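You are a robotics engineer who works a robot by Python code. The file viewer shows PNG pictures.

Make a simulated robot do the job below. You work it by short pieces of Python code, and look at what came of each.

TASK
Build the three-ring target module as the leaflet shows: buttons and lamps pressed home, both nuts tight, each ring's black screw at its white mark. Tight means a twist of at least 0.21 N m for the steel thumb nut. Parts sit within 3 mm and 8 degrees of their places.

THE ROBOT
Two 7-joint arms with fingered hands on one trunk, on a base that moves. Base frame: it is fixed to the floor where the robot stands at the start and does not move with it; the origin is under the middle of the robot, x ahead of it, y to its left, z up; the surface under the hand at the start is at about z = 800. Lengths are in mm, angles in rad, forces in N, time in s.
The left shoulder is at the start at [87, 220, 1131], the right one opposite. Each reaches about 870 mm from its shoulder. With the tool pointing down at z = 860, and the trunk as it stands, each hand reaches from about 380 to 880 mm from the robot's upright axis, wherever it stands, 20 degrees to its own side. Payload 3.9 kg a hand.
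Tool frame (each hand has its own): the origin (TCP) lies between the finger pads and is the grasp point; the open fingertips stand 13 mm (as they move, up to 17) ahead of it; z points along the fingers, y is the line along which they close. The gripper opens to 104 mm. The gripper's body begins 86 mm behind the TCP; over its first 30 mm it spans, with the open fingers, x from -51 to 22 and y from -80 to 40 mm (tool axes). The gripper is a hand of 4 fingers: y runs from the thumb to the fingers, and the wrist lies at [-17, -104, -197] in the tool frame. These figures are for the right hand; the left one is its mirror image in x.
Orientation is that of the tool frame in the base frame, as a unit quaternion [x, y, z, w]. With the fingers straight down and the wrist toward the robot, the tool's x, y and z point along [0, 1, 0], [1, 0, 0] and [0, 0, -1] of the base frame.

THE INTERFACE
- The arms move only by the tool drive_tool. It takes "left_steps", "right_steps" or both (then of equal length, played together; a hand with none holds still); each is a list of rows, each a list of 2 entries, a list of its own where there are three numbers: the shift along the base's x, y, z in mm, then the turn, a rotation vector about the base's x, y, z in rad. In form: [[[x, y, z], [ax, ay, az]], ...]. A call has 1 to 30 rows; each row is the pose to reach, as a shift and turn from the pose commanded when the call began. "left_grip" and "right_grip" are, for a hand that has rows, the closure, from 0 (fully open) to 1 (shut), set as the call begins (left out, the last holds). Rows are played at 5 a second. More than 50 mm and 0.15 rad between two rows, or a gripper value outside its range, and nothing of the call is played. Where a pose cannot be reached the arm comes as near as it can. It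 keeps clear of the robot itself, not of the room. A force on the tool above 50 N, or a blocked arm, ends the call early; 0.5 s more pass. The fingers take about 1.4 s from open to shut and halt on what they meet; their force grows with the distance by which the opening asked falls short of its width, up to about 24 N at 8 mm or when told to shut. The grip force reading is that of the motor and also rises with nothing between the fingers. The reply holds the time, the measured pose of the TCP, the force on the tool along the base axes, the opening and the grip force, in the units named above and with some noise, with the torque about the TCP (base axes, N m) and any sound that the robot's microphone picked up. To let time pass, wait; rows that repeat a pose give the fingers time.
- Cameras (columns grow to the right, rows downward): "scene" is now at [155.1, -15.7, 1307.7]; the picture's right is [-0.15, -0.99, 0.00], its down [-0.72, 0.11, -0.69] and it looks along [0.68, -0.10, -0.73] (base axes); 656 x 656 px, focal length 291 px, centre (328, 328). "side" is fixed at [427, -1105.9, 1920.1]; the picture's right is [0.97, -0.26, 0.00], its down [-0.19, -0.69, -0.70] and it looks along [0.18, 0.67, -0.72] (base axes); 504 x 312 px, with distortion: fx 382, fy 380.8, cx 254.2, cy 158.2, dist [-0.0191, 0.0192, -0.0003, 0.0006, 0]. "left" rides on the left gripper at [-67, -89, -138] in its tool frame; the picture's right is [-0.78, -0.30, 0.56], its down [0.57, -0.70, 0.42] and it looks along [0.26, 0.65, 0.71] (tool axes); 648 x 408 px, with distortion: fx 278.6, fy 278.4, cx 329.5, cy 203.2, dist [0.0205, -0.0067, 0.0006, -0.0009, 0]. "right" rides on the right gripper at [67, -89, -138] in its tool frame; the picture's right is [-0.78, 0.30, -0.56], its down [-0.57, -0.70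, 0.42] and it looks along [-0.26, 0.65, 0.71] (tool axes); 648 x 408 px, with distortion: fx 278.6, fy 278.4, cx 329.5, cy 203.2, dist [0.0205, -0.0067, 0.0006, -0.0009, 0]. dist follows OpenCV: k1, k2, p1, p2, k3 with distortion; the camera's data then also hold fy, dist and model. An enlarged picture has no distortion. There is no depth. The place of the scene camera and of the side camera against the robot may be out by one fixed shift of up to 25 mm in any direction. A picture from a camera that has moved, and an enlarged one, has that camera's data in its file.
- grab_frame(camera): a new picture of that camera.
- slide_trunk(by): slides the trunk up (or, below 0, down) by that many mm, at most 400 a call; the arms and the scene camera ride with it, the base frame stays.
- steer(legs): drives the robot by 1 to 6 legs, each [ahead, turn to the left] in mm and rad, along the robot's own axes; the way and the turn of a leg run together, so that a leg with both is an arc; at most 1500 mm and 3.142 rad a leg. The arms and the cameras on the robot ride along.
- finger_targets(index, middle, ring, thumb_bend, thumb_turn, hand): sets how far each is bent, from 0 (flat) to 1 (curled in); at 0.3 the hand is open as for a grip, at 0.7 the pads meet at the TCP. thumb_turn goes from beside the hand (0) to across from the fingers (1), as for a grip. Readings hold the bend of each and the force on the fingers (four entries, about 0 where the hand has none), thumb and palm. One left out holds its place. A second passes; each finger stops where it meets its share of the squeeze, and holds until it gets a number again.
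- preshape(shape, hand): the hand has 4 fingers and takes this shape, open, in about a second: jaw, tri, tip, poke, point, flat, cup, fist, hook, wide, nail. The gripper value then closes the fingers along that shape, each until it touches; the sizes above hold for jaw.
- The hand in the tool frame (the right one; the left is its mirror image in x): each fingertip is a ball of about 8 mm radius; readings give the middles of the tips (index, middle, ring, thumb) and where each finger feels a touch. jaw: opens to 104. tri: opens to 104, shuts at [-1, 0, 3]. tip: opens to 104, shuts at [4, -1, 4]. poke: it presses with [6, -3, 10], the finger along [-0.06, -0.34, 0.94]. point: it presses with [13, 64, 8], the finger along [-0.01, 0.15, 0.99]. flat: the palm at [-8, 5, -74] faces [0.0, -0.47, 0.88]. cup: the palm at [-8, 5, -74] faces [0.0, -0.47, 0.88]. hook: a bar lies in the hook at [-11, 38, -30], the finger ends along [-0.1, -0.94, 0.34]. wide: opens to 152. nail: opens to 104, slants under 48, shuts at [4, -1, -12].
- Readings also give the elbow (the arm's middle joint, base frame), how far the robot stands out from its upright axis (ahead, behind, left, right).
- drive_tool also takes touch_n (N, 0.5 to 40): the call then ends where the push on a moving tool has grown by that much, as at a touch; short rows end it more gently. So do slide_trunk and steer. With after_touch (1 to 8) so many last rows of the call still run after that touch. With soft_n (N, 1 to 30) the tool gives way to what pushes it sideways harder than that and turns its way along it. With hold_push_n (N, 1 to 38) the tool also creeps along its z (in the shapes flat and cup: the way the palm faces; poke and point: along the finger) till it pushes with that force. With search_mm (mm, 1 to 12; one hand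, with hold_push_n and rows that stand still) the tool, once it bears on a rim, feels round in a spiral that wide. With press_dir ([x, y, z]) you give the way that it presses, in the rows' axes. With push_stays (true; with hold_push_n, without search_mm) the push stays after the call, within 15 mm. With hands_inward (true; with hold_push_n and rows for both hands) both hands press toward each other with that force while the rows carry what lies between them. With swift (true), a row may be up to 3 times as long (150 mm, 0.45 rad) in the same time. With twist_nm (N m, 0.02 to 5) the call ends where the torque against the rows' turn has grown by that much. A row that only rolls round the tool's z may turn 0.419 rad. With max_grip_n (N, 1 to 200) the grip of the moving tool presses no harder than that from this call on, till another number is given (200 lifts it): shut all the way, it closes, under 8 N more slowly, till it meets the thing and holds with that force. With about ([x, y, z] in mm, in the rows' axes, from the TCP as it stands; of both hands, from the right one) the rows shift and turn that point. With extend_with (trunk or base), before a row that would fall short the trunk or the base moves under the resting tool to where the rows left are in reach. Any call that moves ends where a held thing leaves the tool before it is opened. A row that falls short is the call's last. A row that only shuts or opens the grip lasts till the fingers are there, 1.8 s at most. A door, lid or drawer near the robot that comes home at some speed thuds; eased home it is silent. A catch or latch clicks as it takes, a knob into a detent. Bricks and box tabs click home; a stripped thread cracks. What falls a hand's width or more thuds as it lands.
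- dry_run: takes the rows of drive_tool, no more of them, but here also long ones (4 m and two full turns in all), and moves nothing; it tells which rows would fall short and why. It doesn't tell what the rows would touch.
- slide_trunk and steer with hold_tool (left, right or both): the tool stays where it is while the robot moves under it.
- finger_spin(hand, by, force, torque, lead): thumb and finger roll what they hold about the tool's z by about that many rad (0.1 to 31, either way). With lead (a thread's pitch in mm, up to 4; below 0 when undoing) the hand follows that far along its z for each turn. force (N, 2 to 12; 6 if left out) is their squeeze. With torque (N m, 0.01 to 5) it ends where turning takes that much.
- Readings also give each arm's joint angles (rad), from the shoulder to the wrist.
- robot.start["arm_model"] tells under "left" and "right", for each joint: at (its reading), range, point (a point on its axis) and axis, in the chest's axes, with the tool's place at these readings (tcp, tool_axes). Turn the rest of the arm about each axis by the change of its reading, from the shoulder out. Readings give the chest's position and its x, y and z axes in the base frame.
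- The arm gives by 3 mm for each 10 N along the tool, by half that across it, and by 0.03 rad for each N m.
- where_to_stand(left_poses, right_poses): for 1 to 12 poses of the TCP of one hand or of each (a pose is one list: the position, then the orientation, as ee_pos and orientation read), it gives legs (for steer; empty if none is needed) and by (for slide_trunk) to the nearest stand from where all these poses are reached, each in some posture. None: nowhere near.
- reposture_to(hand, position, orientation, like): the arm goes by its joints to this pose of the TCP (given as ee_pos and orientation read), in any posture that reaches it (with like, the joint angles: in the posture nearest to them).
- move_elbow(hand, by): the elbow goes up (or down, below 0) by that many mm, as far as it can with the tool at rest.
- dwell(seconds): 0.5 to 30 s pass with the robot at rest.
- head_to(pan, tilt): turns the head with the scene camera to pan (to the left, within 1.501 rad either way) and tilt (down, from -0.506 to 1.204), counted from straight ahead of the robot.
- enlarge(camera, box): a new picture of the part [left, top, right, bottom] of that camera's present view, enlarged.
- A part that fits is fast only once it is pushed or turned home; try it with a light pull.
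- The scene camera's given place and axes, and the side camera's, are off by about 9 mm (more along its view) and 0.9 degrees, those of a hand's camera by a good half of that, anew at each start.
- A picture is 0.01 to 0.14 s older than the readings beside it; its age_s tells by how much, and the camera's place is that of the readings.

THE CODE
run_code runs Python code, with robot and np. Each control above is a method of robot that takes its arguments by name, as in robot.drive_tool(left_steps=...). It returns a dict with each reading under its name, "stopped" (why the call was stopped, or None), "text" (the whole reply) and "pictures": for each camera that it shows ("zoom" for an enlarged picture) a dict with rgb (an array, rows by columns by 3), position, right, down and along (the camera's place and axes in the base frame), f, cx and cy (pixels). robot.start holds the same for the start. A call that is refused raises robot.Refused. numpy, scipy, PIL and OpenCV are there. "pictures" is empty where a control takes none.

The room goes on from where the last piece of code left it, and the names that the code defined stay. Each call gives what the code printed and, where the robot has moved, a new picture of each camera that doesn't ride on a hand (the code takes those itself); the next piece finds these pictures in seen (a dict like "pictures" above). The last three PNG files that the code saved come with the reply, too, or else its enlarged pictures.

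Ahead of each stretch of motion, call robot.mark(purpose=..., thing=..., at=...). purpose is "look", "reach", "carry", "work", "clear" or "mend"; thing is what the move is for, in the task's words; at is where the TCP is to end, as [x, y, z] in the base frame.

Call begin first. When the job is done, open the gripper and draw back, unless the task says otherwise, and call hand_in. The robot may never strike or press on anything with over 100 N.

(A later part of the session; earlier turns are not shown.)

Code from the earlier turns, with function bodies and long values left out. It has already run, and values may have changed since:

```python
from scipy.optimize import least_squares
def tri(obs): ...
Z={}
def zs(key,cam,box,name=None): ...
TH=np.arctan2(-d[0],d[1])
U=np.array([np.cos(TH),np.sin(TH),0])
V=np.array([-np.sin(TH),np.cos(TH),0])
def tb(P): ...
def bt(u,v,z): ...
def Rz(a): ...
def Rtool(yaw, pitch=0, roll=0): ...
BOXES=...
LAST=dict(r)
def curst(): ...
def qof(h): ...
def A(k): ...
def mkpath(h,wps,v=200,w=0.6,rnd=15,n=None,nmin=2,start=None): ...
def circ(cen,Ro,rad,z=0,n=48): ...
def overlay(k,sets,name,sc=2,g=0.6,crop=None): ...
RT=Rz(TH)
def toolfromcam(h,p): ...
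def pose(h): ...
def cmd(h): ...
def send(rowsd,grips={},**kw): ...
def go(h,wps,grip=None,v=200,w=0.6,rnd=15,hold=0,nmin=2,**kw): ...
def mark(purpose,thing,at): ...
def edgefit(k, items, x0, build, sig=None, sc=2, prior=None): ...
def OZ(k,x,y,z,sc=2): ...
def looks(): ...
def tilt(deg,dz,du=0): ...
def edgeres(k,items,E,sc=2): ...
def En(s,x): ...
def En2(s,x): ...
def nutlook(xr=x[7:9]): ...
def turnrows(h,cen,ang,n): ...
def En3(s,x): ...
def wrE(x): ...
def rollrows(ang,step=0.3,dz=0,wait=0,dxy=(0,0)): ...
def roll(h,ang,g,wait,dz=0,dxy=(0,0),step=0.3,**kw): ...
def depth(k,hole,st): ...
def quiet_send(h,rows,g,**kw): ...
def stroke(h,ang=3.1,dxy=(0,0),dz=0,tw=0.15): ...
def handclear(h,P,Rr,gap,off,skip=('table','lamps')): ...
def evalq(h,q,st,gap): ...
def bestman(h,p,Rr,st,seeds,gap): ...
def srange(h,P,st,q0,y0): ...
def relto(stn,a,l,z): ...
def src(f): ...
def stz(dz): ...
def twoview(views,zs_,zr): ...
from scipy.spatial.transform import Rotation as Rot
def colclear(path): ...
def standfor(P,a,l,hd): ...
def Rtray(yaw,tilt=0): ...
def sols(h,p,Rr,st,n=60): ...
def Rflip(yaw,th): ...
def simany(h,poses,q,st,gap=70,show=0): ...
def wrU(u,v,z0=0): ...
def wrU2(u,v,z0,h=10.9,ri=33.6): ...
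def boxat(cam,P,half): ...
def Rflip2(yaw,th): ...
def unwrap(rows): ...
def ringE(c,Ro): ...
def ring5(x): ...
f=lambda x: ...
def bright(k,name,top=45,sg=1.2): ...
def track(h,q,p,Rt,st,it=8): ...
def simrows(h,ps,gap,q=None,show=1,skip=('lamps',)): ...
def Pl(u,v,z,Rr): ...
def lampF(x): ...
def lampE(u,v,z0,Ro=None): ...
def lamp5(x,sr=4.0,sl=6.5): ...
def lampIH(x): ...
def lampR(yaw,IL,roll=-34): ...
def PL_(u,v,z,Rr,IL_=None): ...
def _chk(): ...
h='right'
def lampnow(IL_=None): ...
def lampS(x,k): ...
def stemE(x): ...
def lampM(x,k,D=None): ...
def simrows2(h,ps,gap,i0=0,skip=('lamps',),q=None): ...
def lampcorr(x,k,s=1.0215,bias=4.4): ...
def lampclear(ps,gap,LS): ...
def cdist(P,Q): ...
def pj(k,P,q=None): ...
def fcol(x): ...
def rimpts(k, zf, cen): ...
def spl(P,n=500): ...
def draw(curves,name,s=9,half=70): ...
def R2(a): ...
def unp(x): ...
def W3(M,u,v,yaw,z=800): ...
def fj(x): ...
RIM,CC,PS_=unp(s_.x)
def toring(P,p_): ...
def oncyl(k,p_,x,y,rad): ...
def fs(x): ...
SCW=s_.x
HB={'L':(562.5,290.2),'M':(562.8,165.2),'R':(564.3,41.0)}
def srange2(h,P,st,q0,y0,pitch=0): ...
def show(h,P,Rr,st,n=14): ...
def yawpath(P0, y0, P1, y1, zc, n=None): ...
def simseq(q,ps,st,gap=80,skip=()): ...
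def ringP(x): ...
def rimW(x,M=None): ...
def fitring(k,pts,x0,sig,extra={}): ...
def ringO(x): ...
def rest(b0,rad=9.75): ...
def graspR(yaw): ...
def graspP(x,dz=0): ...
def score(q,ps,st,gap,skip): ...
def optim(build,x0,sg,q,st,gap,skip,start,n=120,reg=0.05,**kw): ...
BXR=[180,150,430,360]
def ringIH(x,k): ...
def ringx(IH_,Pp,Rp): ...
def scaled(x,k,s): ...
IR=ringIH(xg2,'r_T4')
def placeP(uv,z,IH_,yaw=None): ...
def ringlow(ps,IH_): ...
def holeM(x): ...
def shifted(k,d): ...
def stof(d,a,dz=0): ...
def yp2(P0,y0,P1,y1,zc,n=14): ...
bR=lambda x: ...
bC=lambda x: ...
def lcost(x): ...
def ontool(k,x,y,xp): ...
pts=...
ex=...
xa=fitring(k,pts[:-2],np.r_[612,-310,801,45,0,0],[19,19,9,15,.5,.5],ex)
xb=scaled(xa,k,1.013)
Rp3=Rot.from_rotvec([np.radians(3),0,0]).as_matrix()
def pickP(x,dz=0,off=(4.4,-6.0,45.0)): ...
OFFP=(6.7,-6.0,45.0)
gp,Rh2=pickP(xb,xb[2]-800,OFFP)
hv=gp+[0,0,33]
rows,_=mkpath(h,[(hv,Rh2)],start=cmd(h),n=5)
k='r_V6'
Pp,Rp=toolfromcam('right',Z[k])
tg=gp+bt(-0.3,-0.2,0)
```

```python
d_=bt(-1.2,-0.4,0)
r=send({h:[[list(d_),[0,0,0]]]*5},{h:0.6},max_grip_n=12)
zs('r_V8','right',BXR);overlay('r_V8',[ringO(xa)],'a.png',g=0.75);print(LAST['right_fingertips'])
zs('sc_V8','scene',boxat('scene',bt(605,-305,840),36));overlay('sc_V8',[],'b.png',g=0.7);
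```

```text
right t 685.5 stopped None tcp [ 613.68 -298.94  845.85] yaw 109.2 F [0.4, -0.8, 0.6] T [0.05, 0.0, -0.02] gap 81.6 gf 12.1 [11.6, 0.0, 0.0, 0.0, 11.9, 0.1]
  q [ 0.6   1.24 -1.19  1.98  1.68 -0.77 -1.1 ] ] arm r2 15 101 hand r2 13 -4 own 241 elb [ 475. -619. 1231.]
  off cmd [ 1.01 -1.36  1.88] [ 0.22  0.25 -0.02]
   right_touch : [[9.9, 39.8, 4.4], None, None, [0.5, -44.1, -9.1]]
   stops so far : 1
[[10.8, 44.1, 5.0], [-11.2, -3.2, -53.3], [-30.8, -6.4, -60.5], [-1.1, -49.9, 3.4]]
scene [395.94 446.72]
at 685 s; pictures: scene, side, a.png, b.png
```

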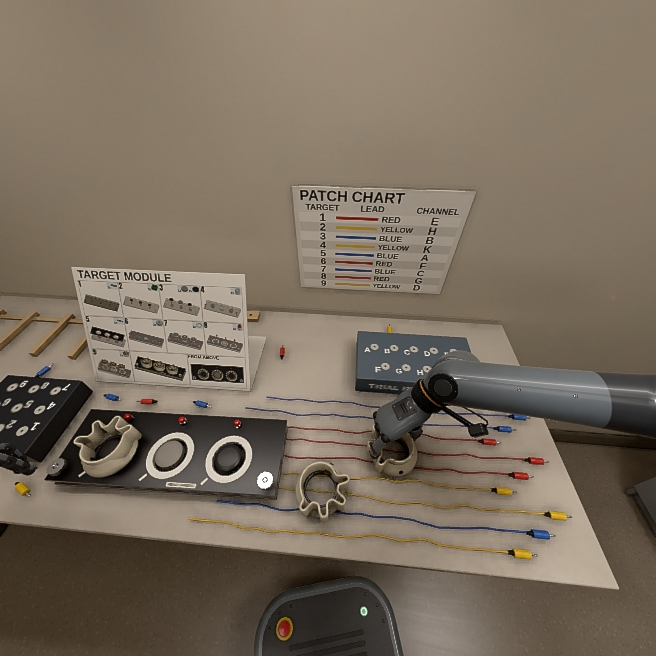

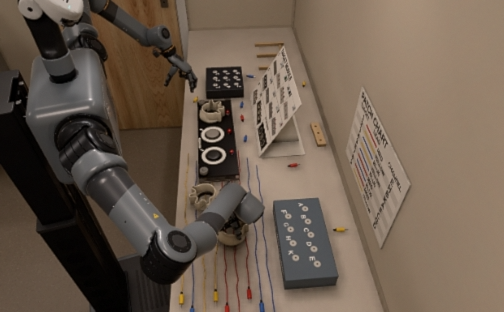

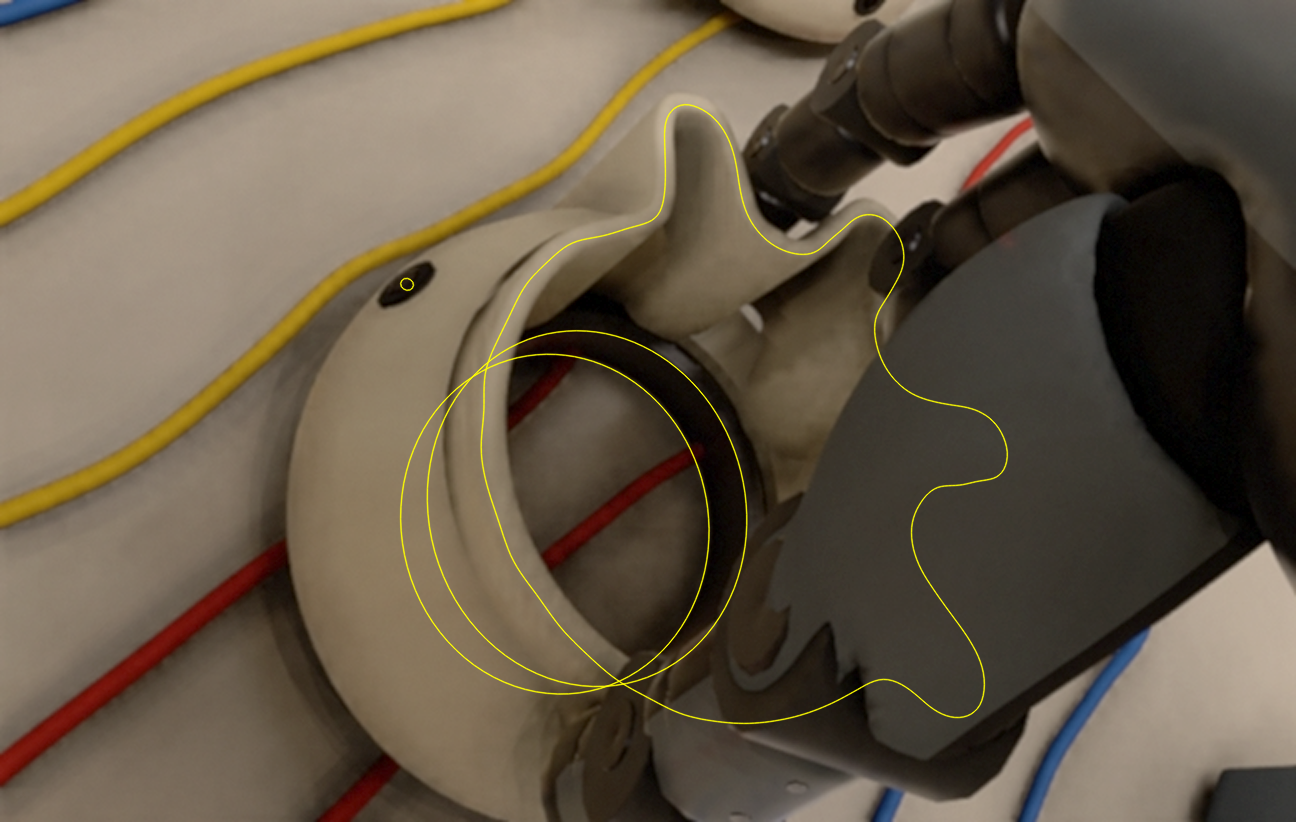

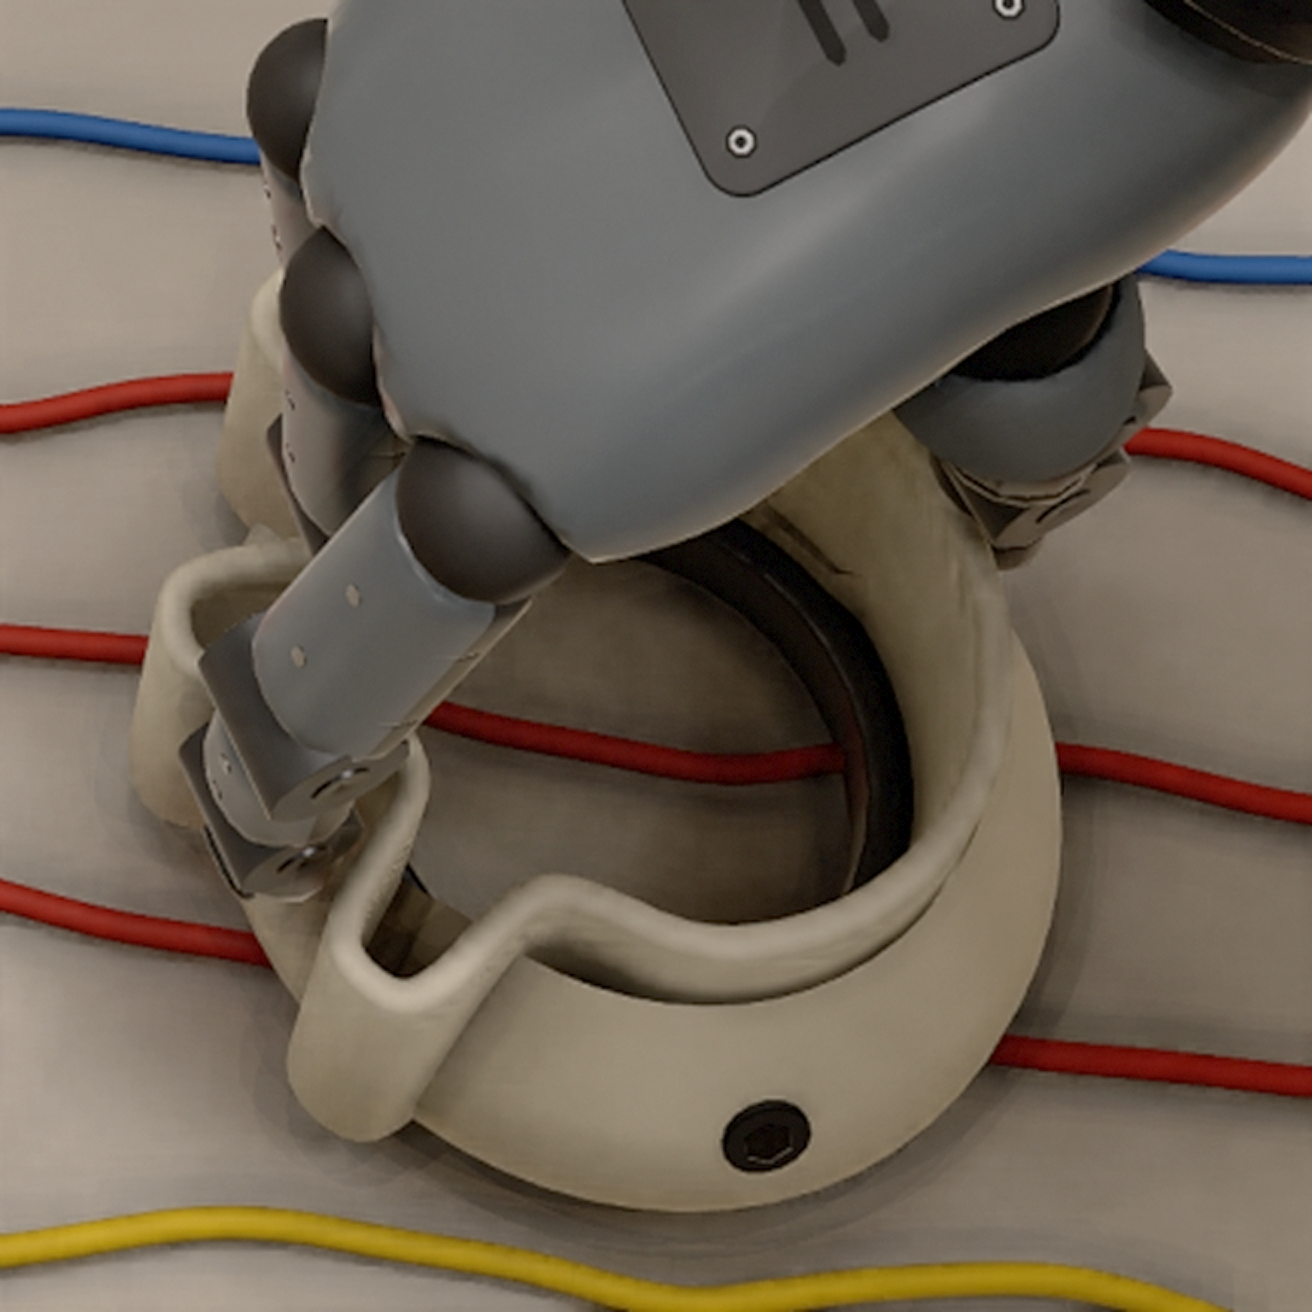

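```python
k='r_V8'
ptsB=[(615,662),(570,620),(525,555),(500,475),(498,395),(512,325),(540,272),(580,236),(630,222),(660,205),(668,160),(667,120),(690,102),(718,125),(733,178),(757,222),(795,250),(832,232),(862,208)]
exB=dict(screw=(406,284),bot=[(525,356),(580,358),(640,388),(688,445),(707,515),(702,580),(685,622)])
xg_2=fitring(k,ptsB,xa,[9,9,9,5,5,5],exB)
mark('carry','target ring',cmd(h)[0]+[0,0,60])
r=send({h:[[[0,0,z],[0,0,0]] for z in (3,8,16,28,42,54,60)]})
zs('r_V9','right',BXR);IHa=ringIH(xg_2,'r_V8')
overlay('r_V9',[ringO(ringx(IHa,*toolfromcam('right',Z['r_V9'])))],'a.png',g=0.75);print(LAST['right_fingertips'])
```

```text
rms px 2.4 [ 610.25 -308.68  803.3    47.52   -1.5    -0.15]
right t 687.2 stopped None tcp [ 612.29 -298.86  903.73] yaw 109.2 F [0.2, -0.1, 0.4] T [0.0, 0.01, 0.0] gap 82.1 gf 11.5 [11.9, 0.0, 0.1, 0.0, 11.9, 0.0]
  q [ 0.66  1.36 -1.15  2.13  1.74 -0.81 -1.04] ] arm r2 15 160 hand r2 13 55 own 237 elb [ 471. -635. 1269.]
  off cmd [-0.38 -1.27 -0.24] [ 0.26  0.23 -0.01]
   right_touch : [[9.9, 39.4, 4.8], None, None, [2.1, -44.2, -9.0]]
   stops so far : 1
[[10.8, 44.1, 5.0], [-10.9, -2.4, -56.8], [-30.5, -4.4, -64.6], [0.8, -50.2, 3.1]]
at 687 s; pictures: scene, side, a.png
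```

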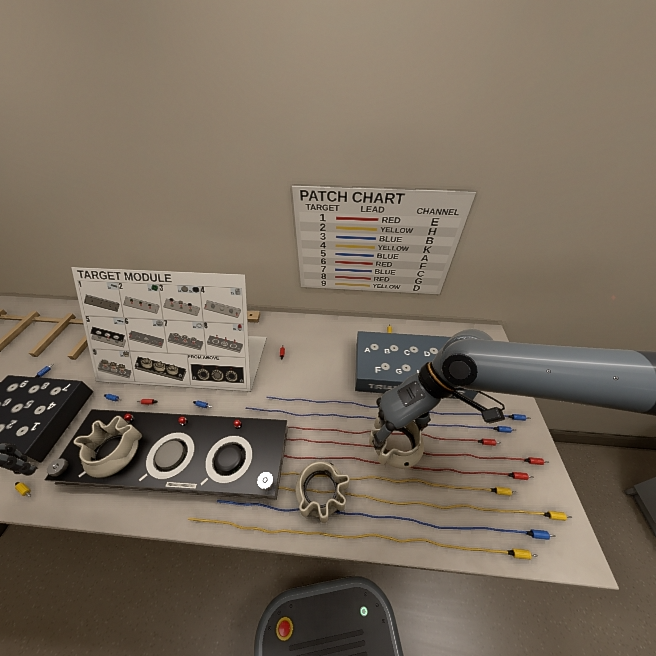

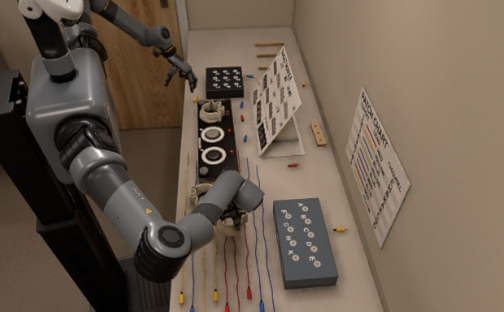

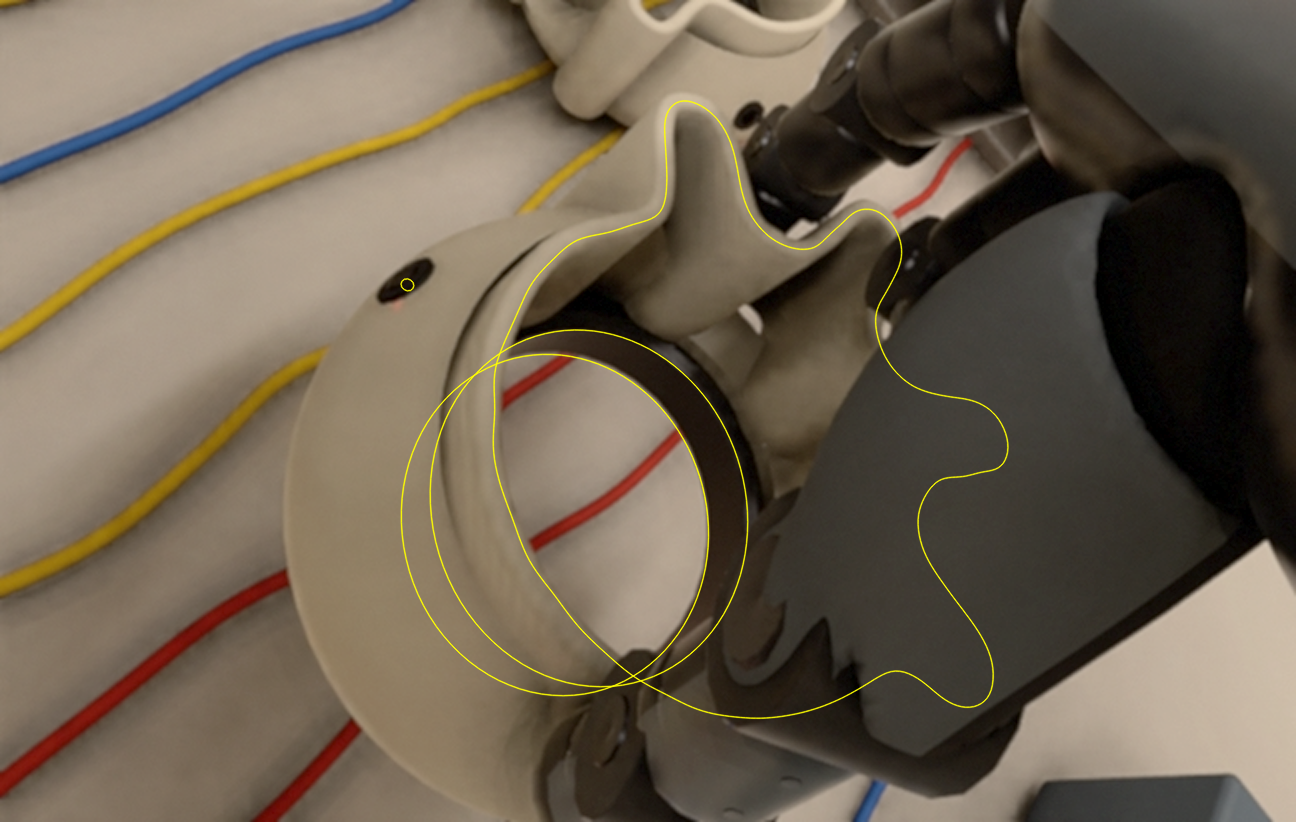

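```python
h='right'
print(BOXES)
IH2=ringIH(scaled(xg_2,'r_V8',1.02),'r_V8')
print(IH2[0], ringx(IH2,*pose(h)))
Pm,Rm=placeP(HB['M'],856,IH2)
print(tb(Pm), Rm.round(2))
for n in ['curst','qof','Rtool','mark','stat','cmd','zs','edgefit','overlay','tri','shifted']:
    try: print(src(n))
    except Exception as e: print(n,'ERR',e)
```

```text
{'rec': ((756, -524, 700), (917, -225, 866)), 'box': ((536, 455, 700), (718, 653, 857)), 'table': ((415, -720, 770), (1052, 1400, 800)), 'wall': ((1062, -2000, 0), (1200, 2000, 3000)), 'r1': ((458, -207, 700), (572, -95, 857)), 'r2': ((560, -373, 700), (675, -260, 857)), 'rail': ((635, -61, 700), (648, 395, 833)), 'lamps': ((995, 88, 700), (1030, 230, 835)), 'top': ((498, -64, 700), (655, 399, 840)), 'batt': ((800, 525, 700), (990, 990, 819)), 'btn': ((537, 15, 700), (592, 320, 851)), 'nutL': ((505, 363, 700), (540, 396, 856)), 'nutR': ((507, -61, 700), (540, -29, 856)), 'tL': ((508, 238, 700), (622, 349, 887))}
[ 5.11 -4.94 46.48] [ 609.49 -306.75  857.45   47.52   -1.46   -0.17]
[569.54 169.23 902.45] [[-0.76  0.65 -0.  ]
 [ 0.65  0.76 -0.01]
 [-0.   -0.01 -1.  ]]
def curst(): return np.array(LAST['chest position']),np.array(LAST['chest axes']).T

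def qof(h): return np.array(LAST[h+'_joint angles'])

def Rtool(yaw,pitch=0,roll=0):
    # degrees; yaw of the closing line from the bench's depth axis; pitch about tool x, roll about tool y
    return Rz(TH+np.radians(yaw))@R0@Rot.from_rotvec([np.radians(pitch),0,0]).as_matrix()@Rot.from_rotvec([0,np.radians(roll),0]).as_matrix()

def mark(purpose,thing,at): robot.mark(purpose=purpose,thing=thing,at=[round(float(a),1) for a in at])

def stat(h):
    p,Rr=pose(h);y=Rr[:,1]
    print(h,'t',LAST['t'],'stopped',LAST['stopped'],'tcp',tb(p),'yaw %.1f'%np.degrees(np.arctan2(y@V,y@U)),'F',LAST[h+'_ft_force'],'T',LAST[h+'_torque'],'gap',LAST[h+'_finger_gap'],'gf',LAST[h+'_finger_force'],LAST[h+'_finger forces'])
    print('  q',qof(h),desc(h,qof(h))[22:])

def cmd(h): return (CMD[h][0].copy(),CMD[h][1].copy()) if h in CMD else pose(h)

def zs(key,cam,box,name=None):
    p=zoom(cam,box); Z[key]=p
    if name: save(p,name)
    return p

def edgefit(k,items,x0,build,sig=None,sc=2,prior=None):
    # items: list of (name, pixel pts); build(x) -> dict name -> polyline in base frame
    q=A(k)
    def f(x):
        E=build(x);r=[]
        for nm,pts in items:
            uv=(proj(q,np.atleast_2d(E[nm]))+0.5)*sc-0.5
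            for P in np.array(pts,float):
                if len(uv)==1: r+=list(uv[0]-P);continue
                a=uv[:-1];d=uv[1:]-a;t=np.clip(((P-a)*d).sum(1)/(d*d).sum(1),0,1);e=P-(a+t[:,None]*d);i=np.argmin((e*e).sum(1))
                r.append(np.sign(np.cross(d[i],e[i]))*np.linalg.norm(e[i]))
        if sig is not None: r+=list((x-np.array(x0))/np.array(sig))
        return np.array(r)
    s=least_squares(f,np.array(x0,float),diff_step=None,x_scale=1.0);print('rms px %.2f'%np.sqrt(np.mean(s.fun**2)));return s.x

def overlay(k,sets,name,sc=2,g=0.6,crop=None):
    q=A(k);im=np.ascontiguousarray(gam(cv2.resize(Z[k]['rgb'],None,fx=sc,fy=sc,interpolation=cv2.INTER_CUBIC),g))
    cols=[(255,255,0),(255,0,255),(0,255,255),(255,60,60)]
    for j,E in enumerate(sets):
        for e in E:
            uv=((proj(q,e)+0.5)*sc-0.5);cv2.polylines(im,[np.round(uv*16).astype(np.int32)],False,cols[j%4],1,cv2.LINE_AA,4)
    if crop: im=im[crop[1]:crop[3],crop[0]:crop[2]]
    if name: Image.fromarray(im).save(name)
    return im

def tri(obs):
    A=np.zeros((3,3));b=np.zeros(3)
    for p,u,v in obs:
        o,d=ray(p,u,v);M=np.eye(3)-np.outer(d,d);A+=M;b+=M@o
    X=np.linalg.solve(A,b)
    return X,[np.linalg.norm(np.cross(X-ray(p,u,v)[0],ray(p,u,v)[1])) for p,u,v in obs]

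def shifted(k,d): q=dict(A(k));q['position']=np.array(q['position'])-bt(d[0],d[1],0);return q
at 687 s; pictures: none, as the robot has not moved
```

```python
BOXES.pop('r2',None)
st=curst();q0=qof(h)
def buildM(x):
    return [(bt(x[0],x[1],x[2]),Rtool(x[3],x[4],0)),(bt(x[5],x[6],x[7]),Rtool(x[8],x[9],0)),(Pm,Rm)]
x0=[627,-170,925,100,2, 585,110,925,68,2]
rows,ps=mkpath(h,buildM(x0),v=200,w=0.65,rnd=30,start=cmd(h))
print(len(rows),score(q0,ps,st,82,('btn','top','rail','lamps')))
print(ringlow(ps,IH2))
print([tb(p).round().tolist() for p,_ in ps])
y=Rm[:,1];print(np.degrees(np.arctan2(y@V,y@U)))
r=robot.dry_run(right_steps=rows);print(r['text'][:600])
```

```text
14 (np.float64(4.186936964857346), {'dq': np.float64(0.19), 'sum': np.float64(6.3), 'm': np.float64(0.32), 'c': 28, 'own': 76, 'e': np.float64(0.0)}, array([ 0.89, -0.08, -1.35,  1.24,  0.38, -0.99,  0.83]))
[(36, 'r1'), (20, 'r1'), (20, 'r1'), (24, 'r1'), (24, 'r1'), (22, 'r1'), (24, 'r1'), (29, 'btn'), (26, 'lamp'), (24, 'lamp'), (25, 'btn'), (19, 'btn'), (10, 'btn'), (5, 'btn')]
[[614.0, -282.0, 906.0], [618.0, -252.0, 911.0], [622.0, -214.0, 918.0], [624.0, -176.0, 922.0], [622.0, -138.0, 925.0], [617.0, -100.0, 925.0], [611.0, -62.0, 925.0], [605.0, -24.0, 925.0], [599.0, 14.0, 925.0], [594.0, 52.0, 925.0], [588.0, 90.0, 923.0], [580.0, 127.0, 917.0], [573.0, 155.0, 908.0], [570.0, 169.0, 902.0]]
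58.35424123279466
every row is in reach
right fingertips at the last pose, as now bent (base frame): [[609.0, 121.0, 897.0], [597.0, 72.0, 959.0], [609.0, 57.0, 966.0], [557.0, 42.0, 900.0]]
at 687 s; pictures: scene, side
```

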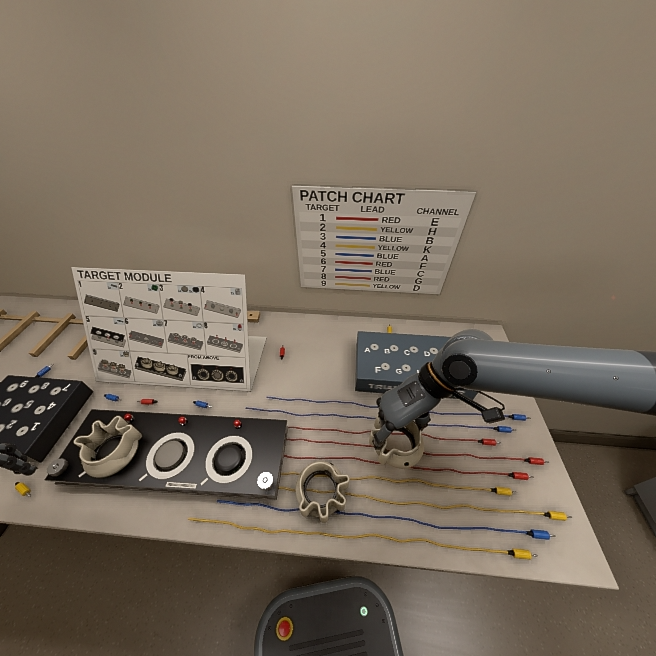

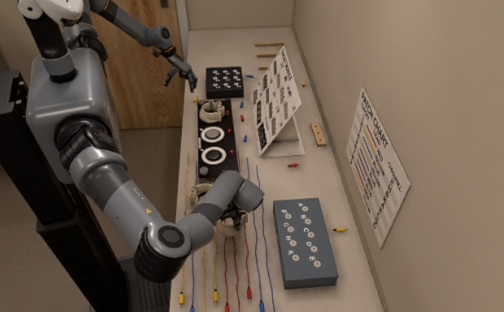

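```python
x0=[627,-185,932,102,2, 585,110,928,68,2]
rows,ps=mkpath(h,buildM(x0),v=170,w=0.6,rnd=30,start=cmd(h))
print(len(rows),score(q0,ps,st,82,('btn','top','rail','lamps'))[1],ringlow(ps,IH2))
mark('carry','target ring',Pm)
r=send({h:rows})
zs('r_W1','right',[165,165,385,365]);
zs('l_W1','left',[380,10,580,170])
xh=ringx(IH2,*toolfromcam('right',Z['r_W1']));print(xh)
overlay('r_W1',[ringO(xh),list(holeM([*HB['M'],839.5]).values())],'a.png')
overlay('l_W1',[ringO(xh),list(holeM([*HB['M'],839.5]).values())],'b.png')
print(Z['r_W1']['rgb'].shape)
```

```text
17 {'dq': np.float64(0.16), 'sum': np.float64(6.3), 'm': np.float64(0.32), 'c': 28, 'own': 77, 'e': np.float64(0.0)} [(39, 'r1'), (25, 'r1'), (26, 'r1'), (27, 'r1'), (30, 'r1'), (30, 'r1'), (28, 'r1'), (28, 'r1'), (33, 'r1'), (32, 'btn'), (29, 'lamp'), (27, 'lamp'), (30, 'btn'), (26, 'btn'), (18, 'btn'), (10, 'btn'), (5, 'btn')]
right t 691.0 stopped None tcp [570.47 166.72 903.13] yaw 58.3 F [0.3, -0.3, 0.0] T [0.0, 0.0, -0.01] gap 79.7 gf 12.2 [11.2, 0.0, 0.0, 0.1, 11.3, 0.0]
  q [ 0.9  -0.06 -1.36  1.26  0.39 -0.99  0.84] rm btn 15 162 hand tL 13 35 own 80 elb [ 498. -276. 1130.]
  off cmd [ 0.94 -2.51  0.68] [ 0.01  0.18 -0.07]
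   right_touch : [[8.9, 38.4, 5.3], None, None, [0.6, -43.8, -8.2]]
   stops so far : 1
[563.27 164.74 856.7   -3.37  -0.02   0.18]
(411, 648, 3)
at 691 s; pictures: scene, side, a.png, b.png
```

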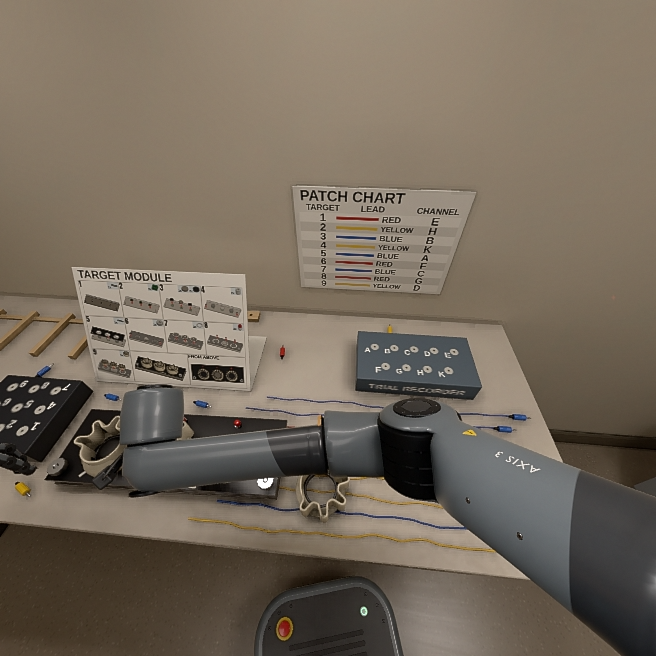

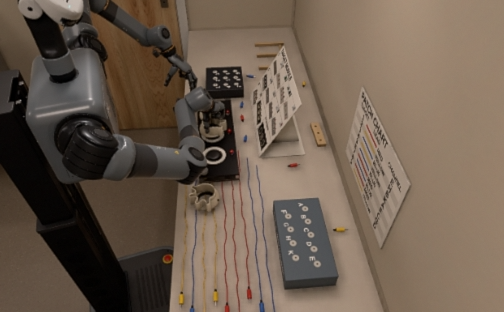

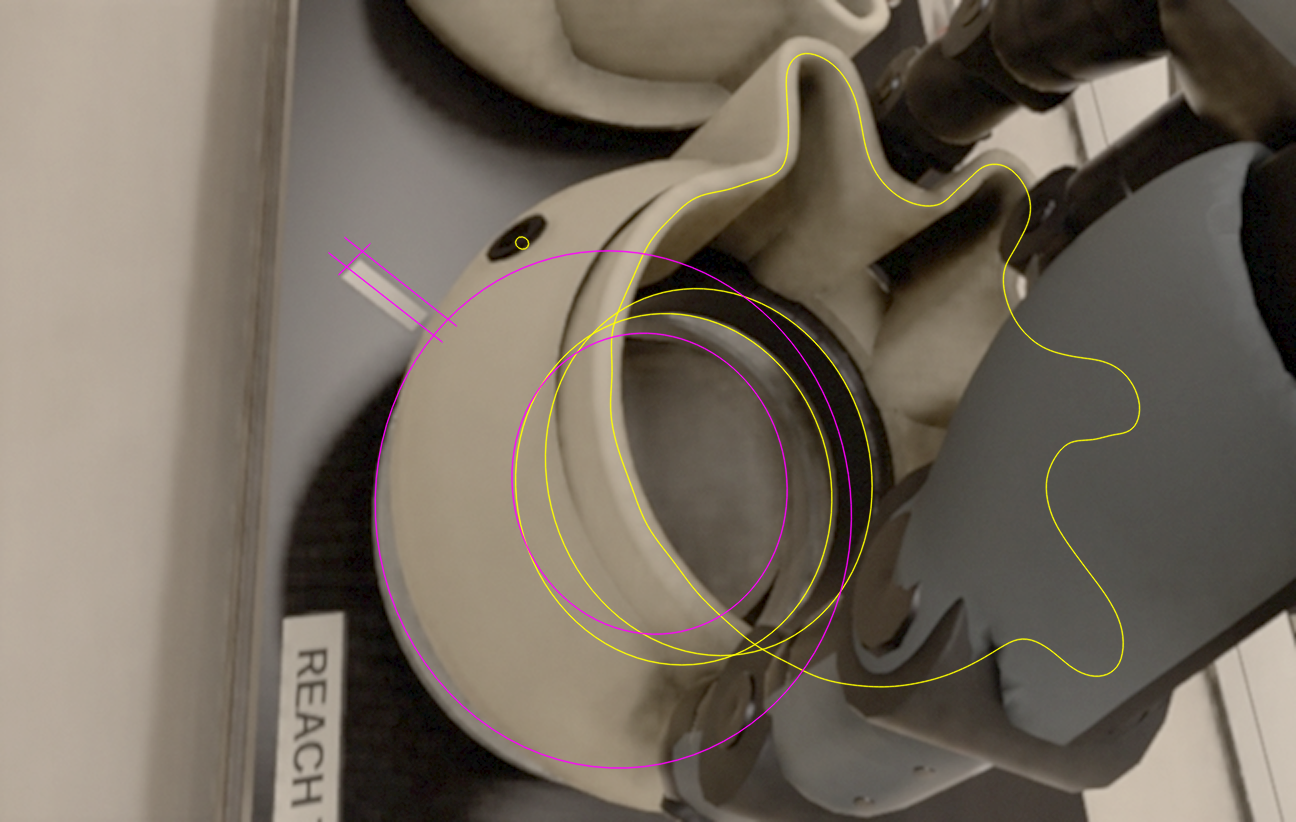

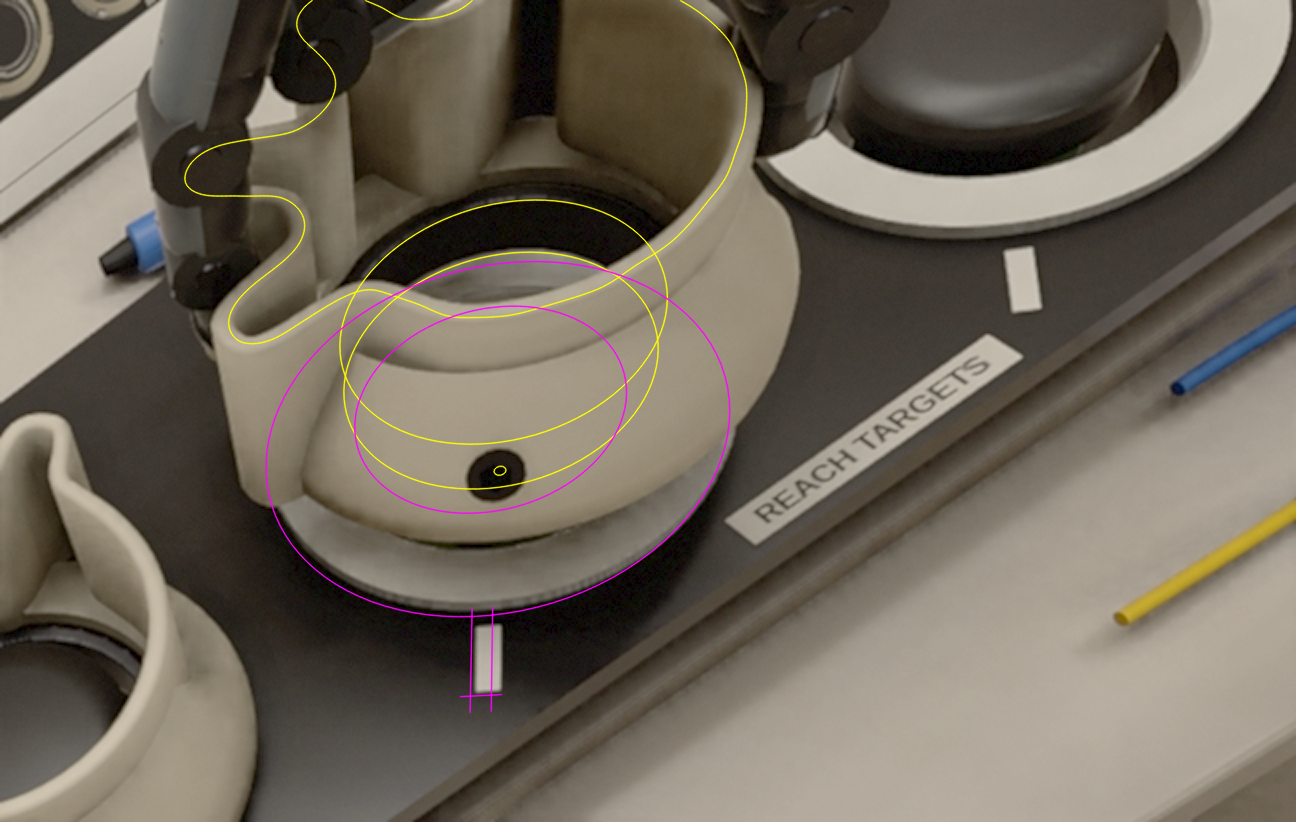

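```python
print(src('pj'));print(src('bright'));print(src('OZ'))
overlay('r_W1',[],'a.png',g=0.5)
overlay('l_W1',[],'b.png',g=0.5)
print(ptsB,exB)
```

```text
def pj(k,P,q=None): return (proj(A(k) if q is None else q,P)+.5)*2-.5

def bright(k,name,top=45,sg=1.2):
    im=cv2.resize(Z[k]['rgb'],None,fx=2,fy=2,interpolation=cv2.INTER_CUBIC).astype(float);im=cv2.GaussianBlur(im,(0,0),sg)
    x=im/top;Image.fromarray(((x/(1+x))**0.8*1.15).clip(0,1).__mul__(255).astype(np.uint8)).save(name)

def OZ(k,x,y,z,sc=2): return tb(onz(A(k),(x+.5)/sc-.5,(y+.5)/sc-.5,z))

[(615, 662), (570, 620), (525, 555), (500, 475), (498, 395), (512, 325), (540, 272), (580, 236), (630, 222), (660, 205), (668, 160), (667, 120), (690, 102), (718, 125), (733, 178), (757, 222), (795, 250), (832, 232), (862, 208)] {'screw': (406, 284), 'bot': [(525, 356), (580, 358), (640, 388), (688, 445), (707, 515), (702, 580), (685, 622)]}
at 691 s; pictures: a.png, b.png
```

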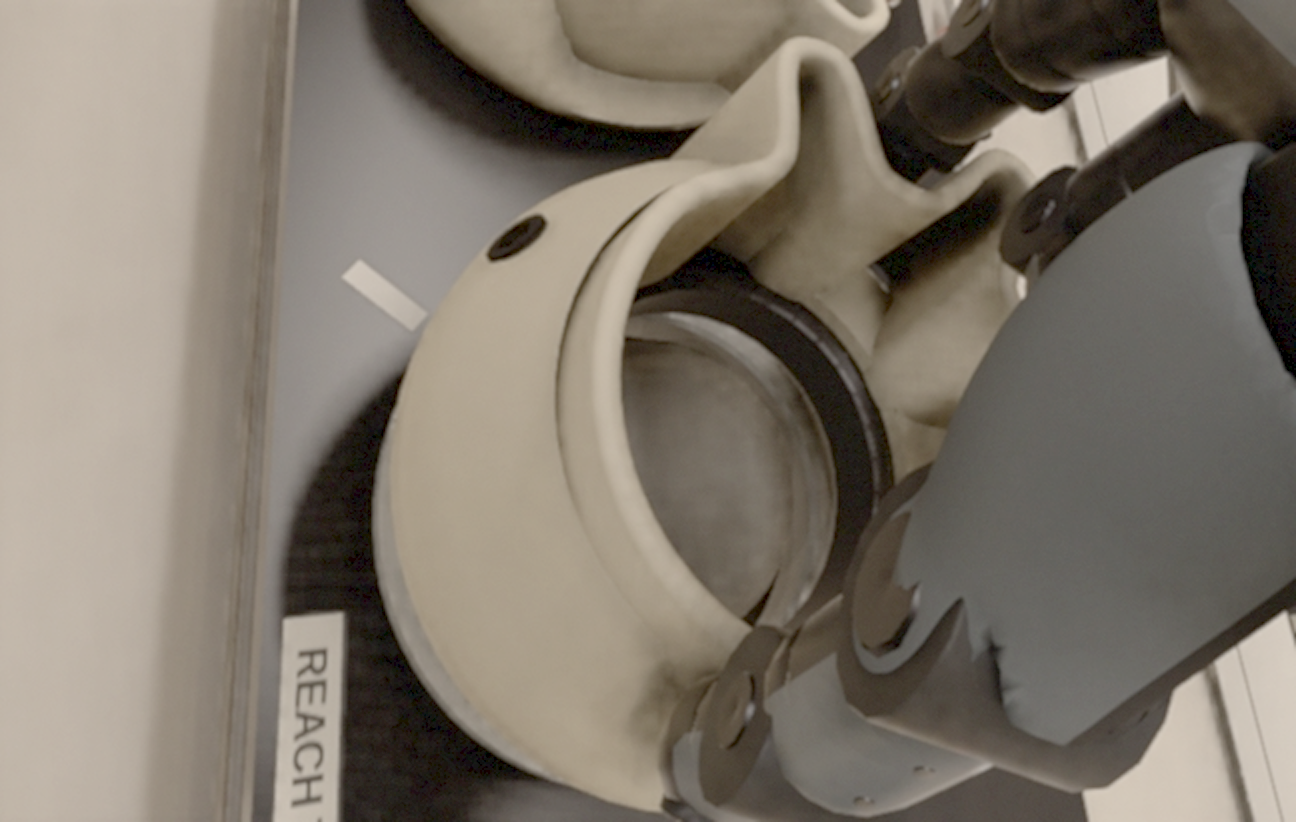

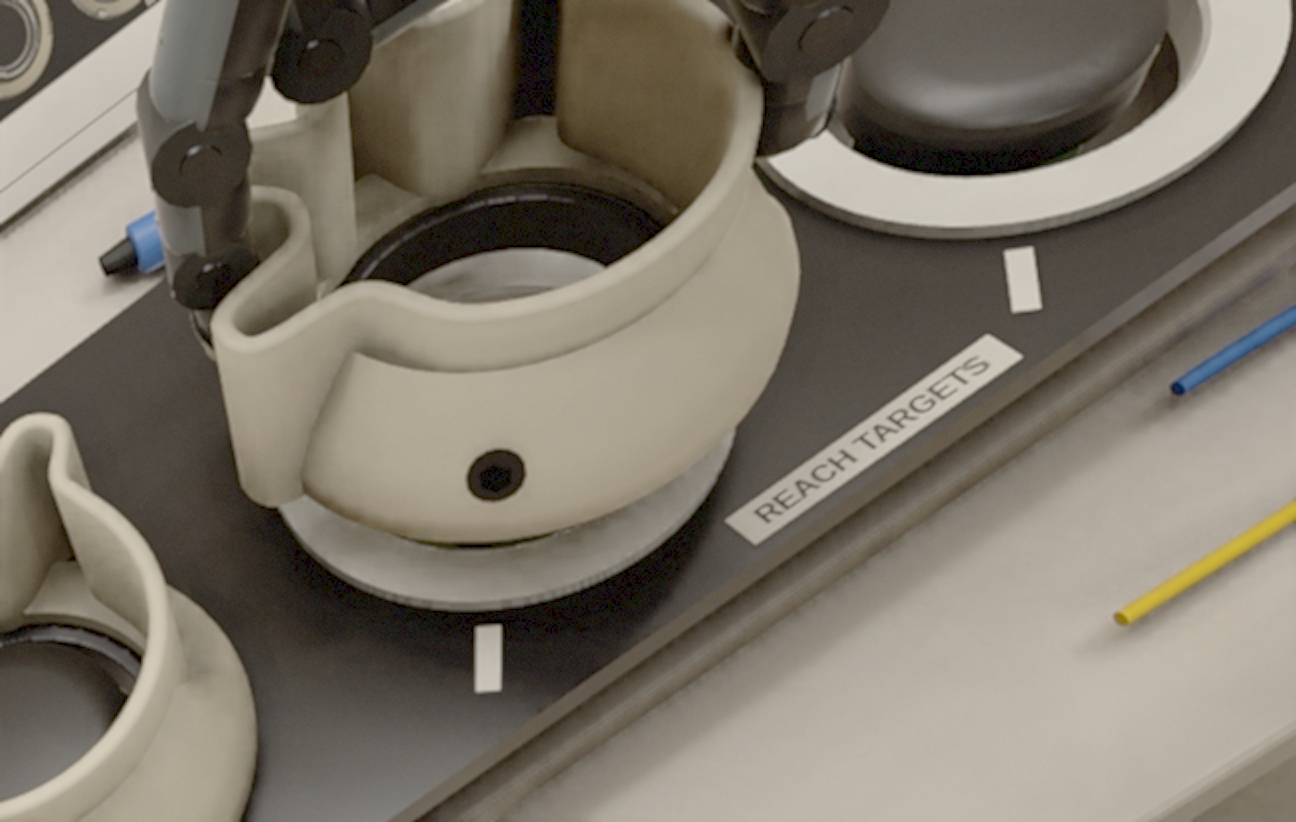

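```python
pW=[(745,635),(700,598),(660,550),(625,485),(607,415),(605,350),(617,290),(645,232),(685,195),(735,180),(775,165),(788,130),(788,80),(808,47),(840,65),(860,125),(885,175),(925,203),(965,178),(1000,160)]
eW={'screw':(516,238),'bot':[(650,313),(700,317),(760,342),(808,392),(832,460),(833,525),(812,590)]}
xr=fitring('r_W1',pW,xh,[3,3,3,3,2,2],eW)
for s in (1.0,1.011,1.02,1.024): print(s,scaled(xr,'r_W1',s))
def fitH(k,ob,e1,e2,me,c0):
    best=None
    for a,b in ((e1,e2),(e2,e1)):
        it=[('ob',ob),('ml',a),('mr',b),('me',me)]
        x=edgefit(k,it,[c0[0],c0[1],839.5],holeM,sig=[10,10,0.05])
        print(x)
    return x
fitH('r_W1',[(397,410),(377,470),(373,530),(385,590),(412,650),(455,710),(505,757)],[(341,277),(413,331)],[(359,260),(428,314)],[(350,268)],HB['M'])
fitH('l_W1',[(290,525),(340,577),(400,602),(470,611),(560,600),(640,566),(700,510),(730,455)],[(475,626),(476,692)],[(501,625),(502,690)],[(489,691)],HB['M'])
overlay('r_W1',[ringO(xr)],'a.png',g=0.5)
```

```text
rms px 1.5 [562.86 164.54 858.4   -4.06  -0.54  -0.79]
1.0 [562.86 164.54 858.4   -4.06  -0.54  -0.79]
1.011 [563.89 164.94 856.36  -4.06  -0.54  -0.79]
1.02 [564.73 165.28 854.68  -4.06  -0.54  -0.79]
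1.024 [565.11 165.43 853.94  -4.06  -0.54  -0.79]
rms px 2.13
[562.4  165.15 839.51]
rms px 11.93
[562.41 165.18 839.5 ]
rms px 11.79
[562.   165.51 839.49]
rms px 1.91
[561.99 165.5  839.5 ]
at 691 s; pictures: a.png
```

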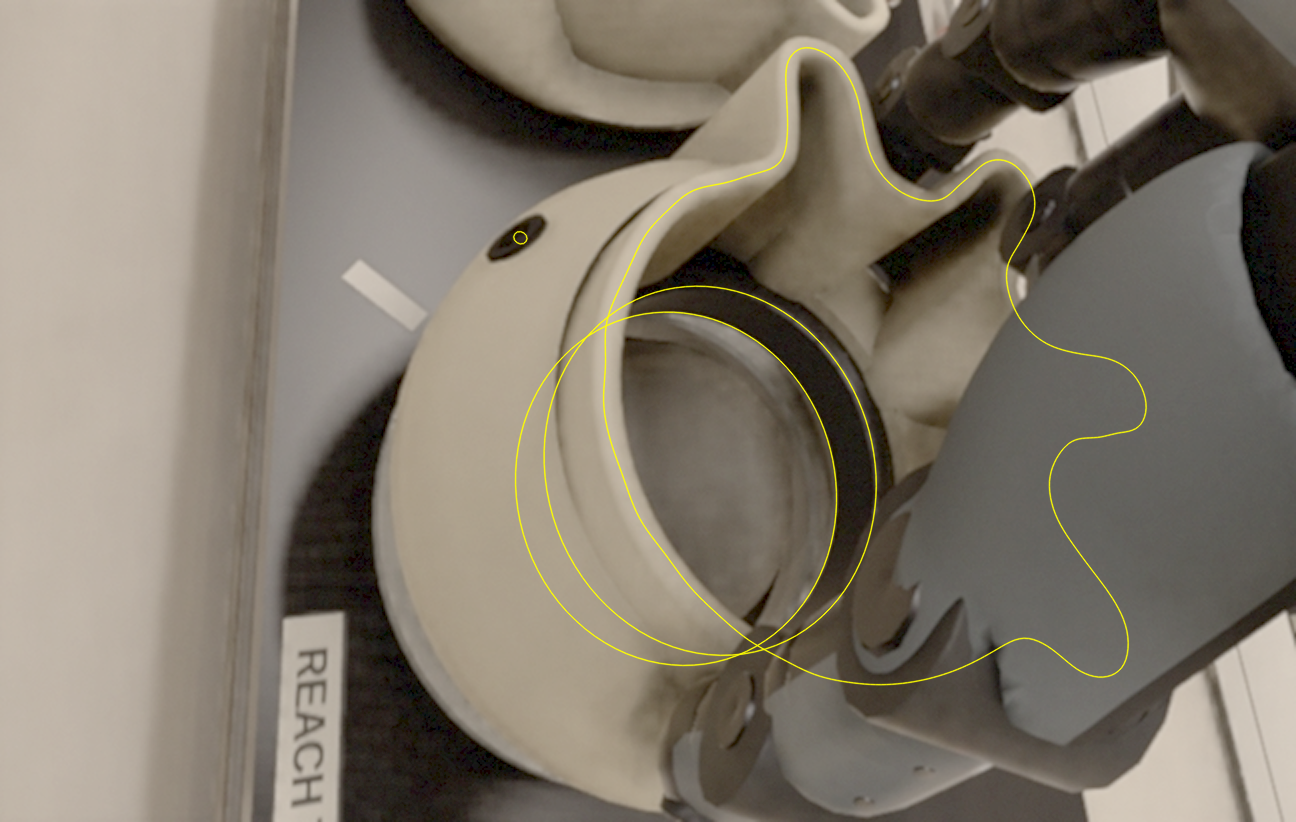

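```python
hR=np.array([562.4,165.15]);hL=np.array([561.99,165.5])
qL=shifted('l_W1',hL-hR)
px=lambda p:((p[0]+.5)/2-.5,(p[1]+.5)/2-.5)
Xs,e=tri([(A('r_W1'),*px((516,238))),(qL,*px((496,475)))]);print('screw',tb(Xs),e)
cam=tb(np.array(A('r_W1')['position']));sm=tb(rimW(xr,SCW[None])[0]);print('model screw',sm,'scale',np.linalg.norm(tb(Xs)-cam)/np.linalg.norm(sm-cam))
pL=np.array([(290,325),(345,292),(375,287),(420,303),(480,312),(560,297),(640,258),(705,205),(742,140),(748,75),(715,15),(224,320),(250,280),(295,240),(297,205),(265,190),(245,343)],float)
bL=np.array([(420,275),(470,255),(530,247),(600,263)],float)
def ringS(x):
    c_,Ro_=ringP(x[:6]);s=x[6]
    return (c_+(rimW(x[:6])-c_)*s, c_+(rimW(x[:6],SCW[None])-c_)*s, circ(c_,Ro_,CC[0]*s,0,96))
def fit2(obs,x0,sig):
    def f(x):
        rim,sc_,bot=ringS(x);r=[(x-x0)/np.array(sig)]
        for k,q,pts,scw,b in obs:
            r+= [cdist(np.array(pts,float),pj(k,rim,q))/2.5,(pj(k,sc_,q)[0]-scw)/3,cdist(np.array(b,float),pj(k,bot,q))/2.0]
        return np.concatenate(r)
    s=least_squares(f,np.array(x0,float),loss='soft_l1');print('cost',s.cost,s.x,s.x[6]);return s.x
x2=fit2([('r_W1',A('r_W1'),pW,eW['screw'],eW['bot']),('l_W1',qL,pL,(496,475),bL)],np.r_[scaled(xr,'r_W1',1.02),1.02],[5,5,5,3,2,2,0.03])
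print('%.4f'%x2[6])
Z['l_W1s']=dict(Z['l_W1'])
rim,sc_,bot=ringS(x2)
d=bt(*(hL-hR),0)
overlay('l_W1',[[rim+d,bot+d,circ(sc_[0]+d,RT,1,0,12)]],'b.png',g=0.5)
```

```text
screw [524.83 195.81 885.3 ] [np.float64(0.3952329067231726), np.float64(0.3952329067231837)]
model screw [524.8  195.56 885.94] scale 1.0036710616284925
cost 19.204013119535034 [563.08 164.66 858.09  -3.99  -0.3   -0.55   1.  ] 1.0049344556642277
1.0049
at 691 s; pictures: b.png
```

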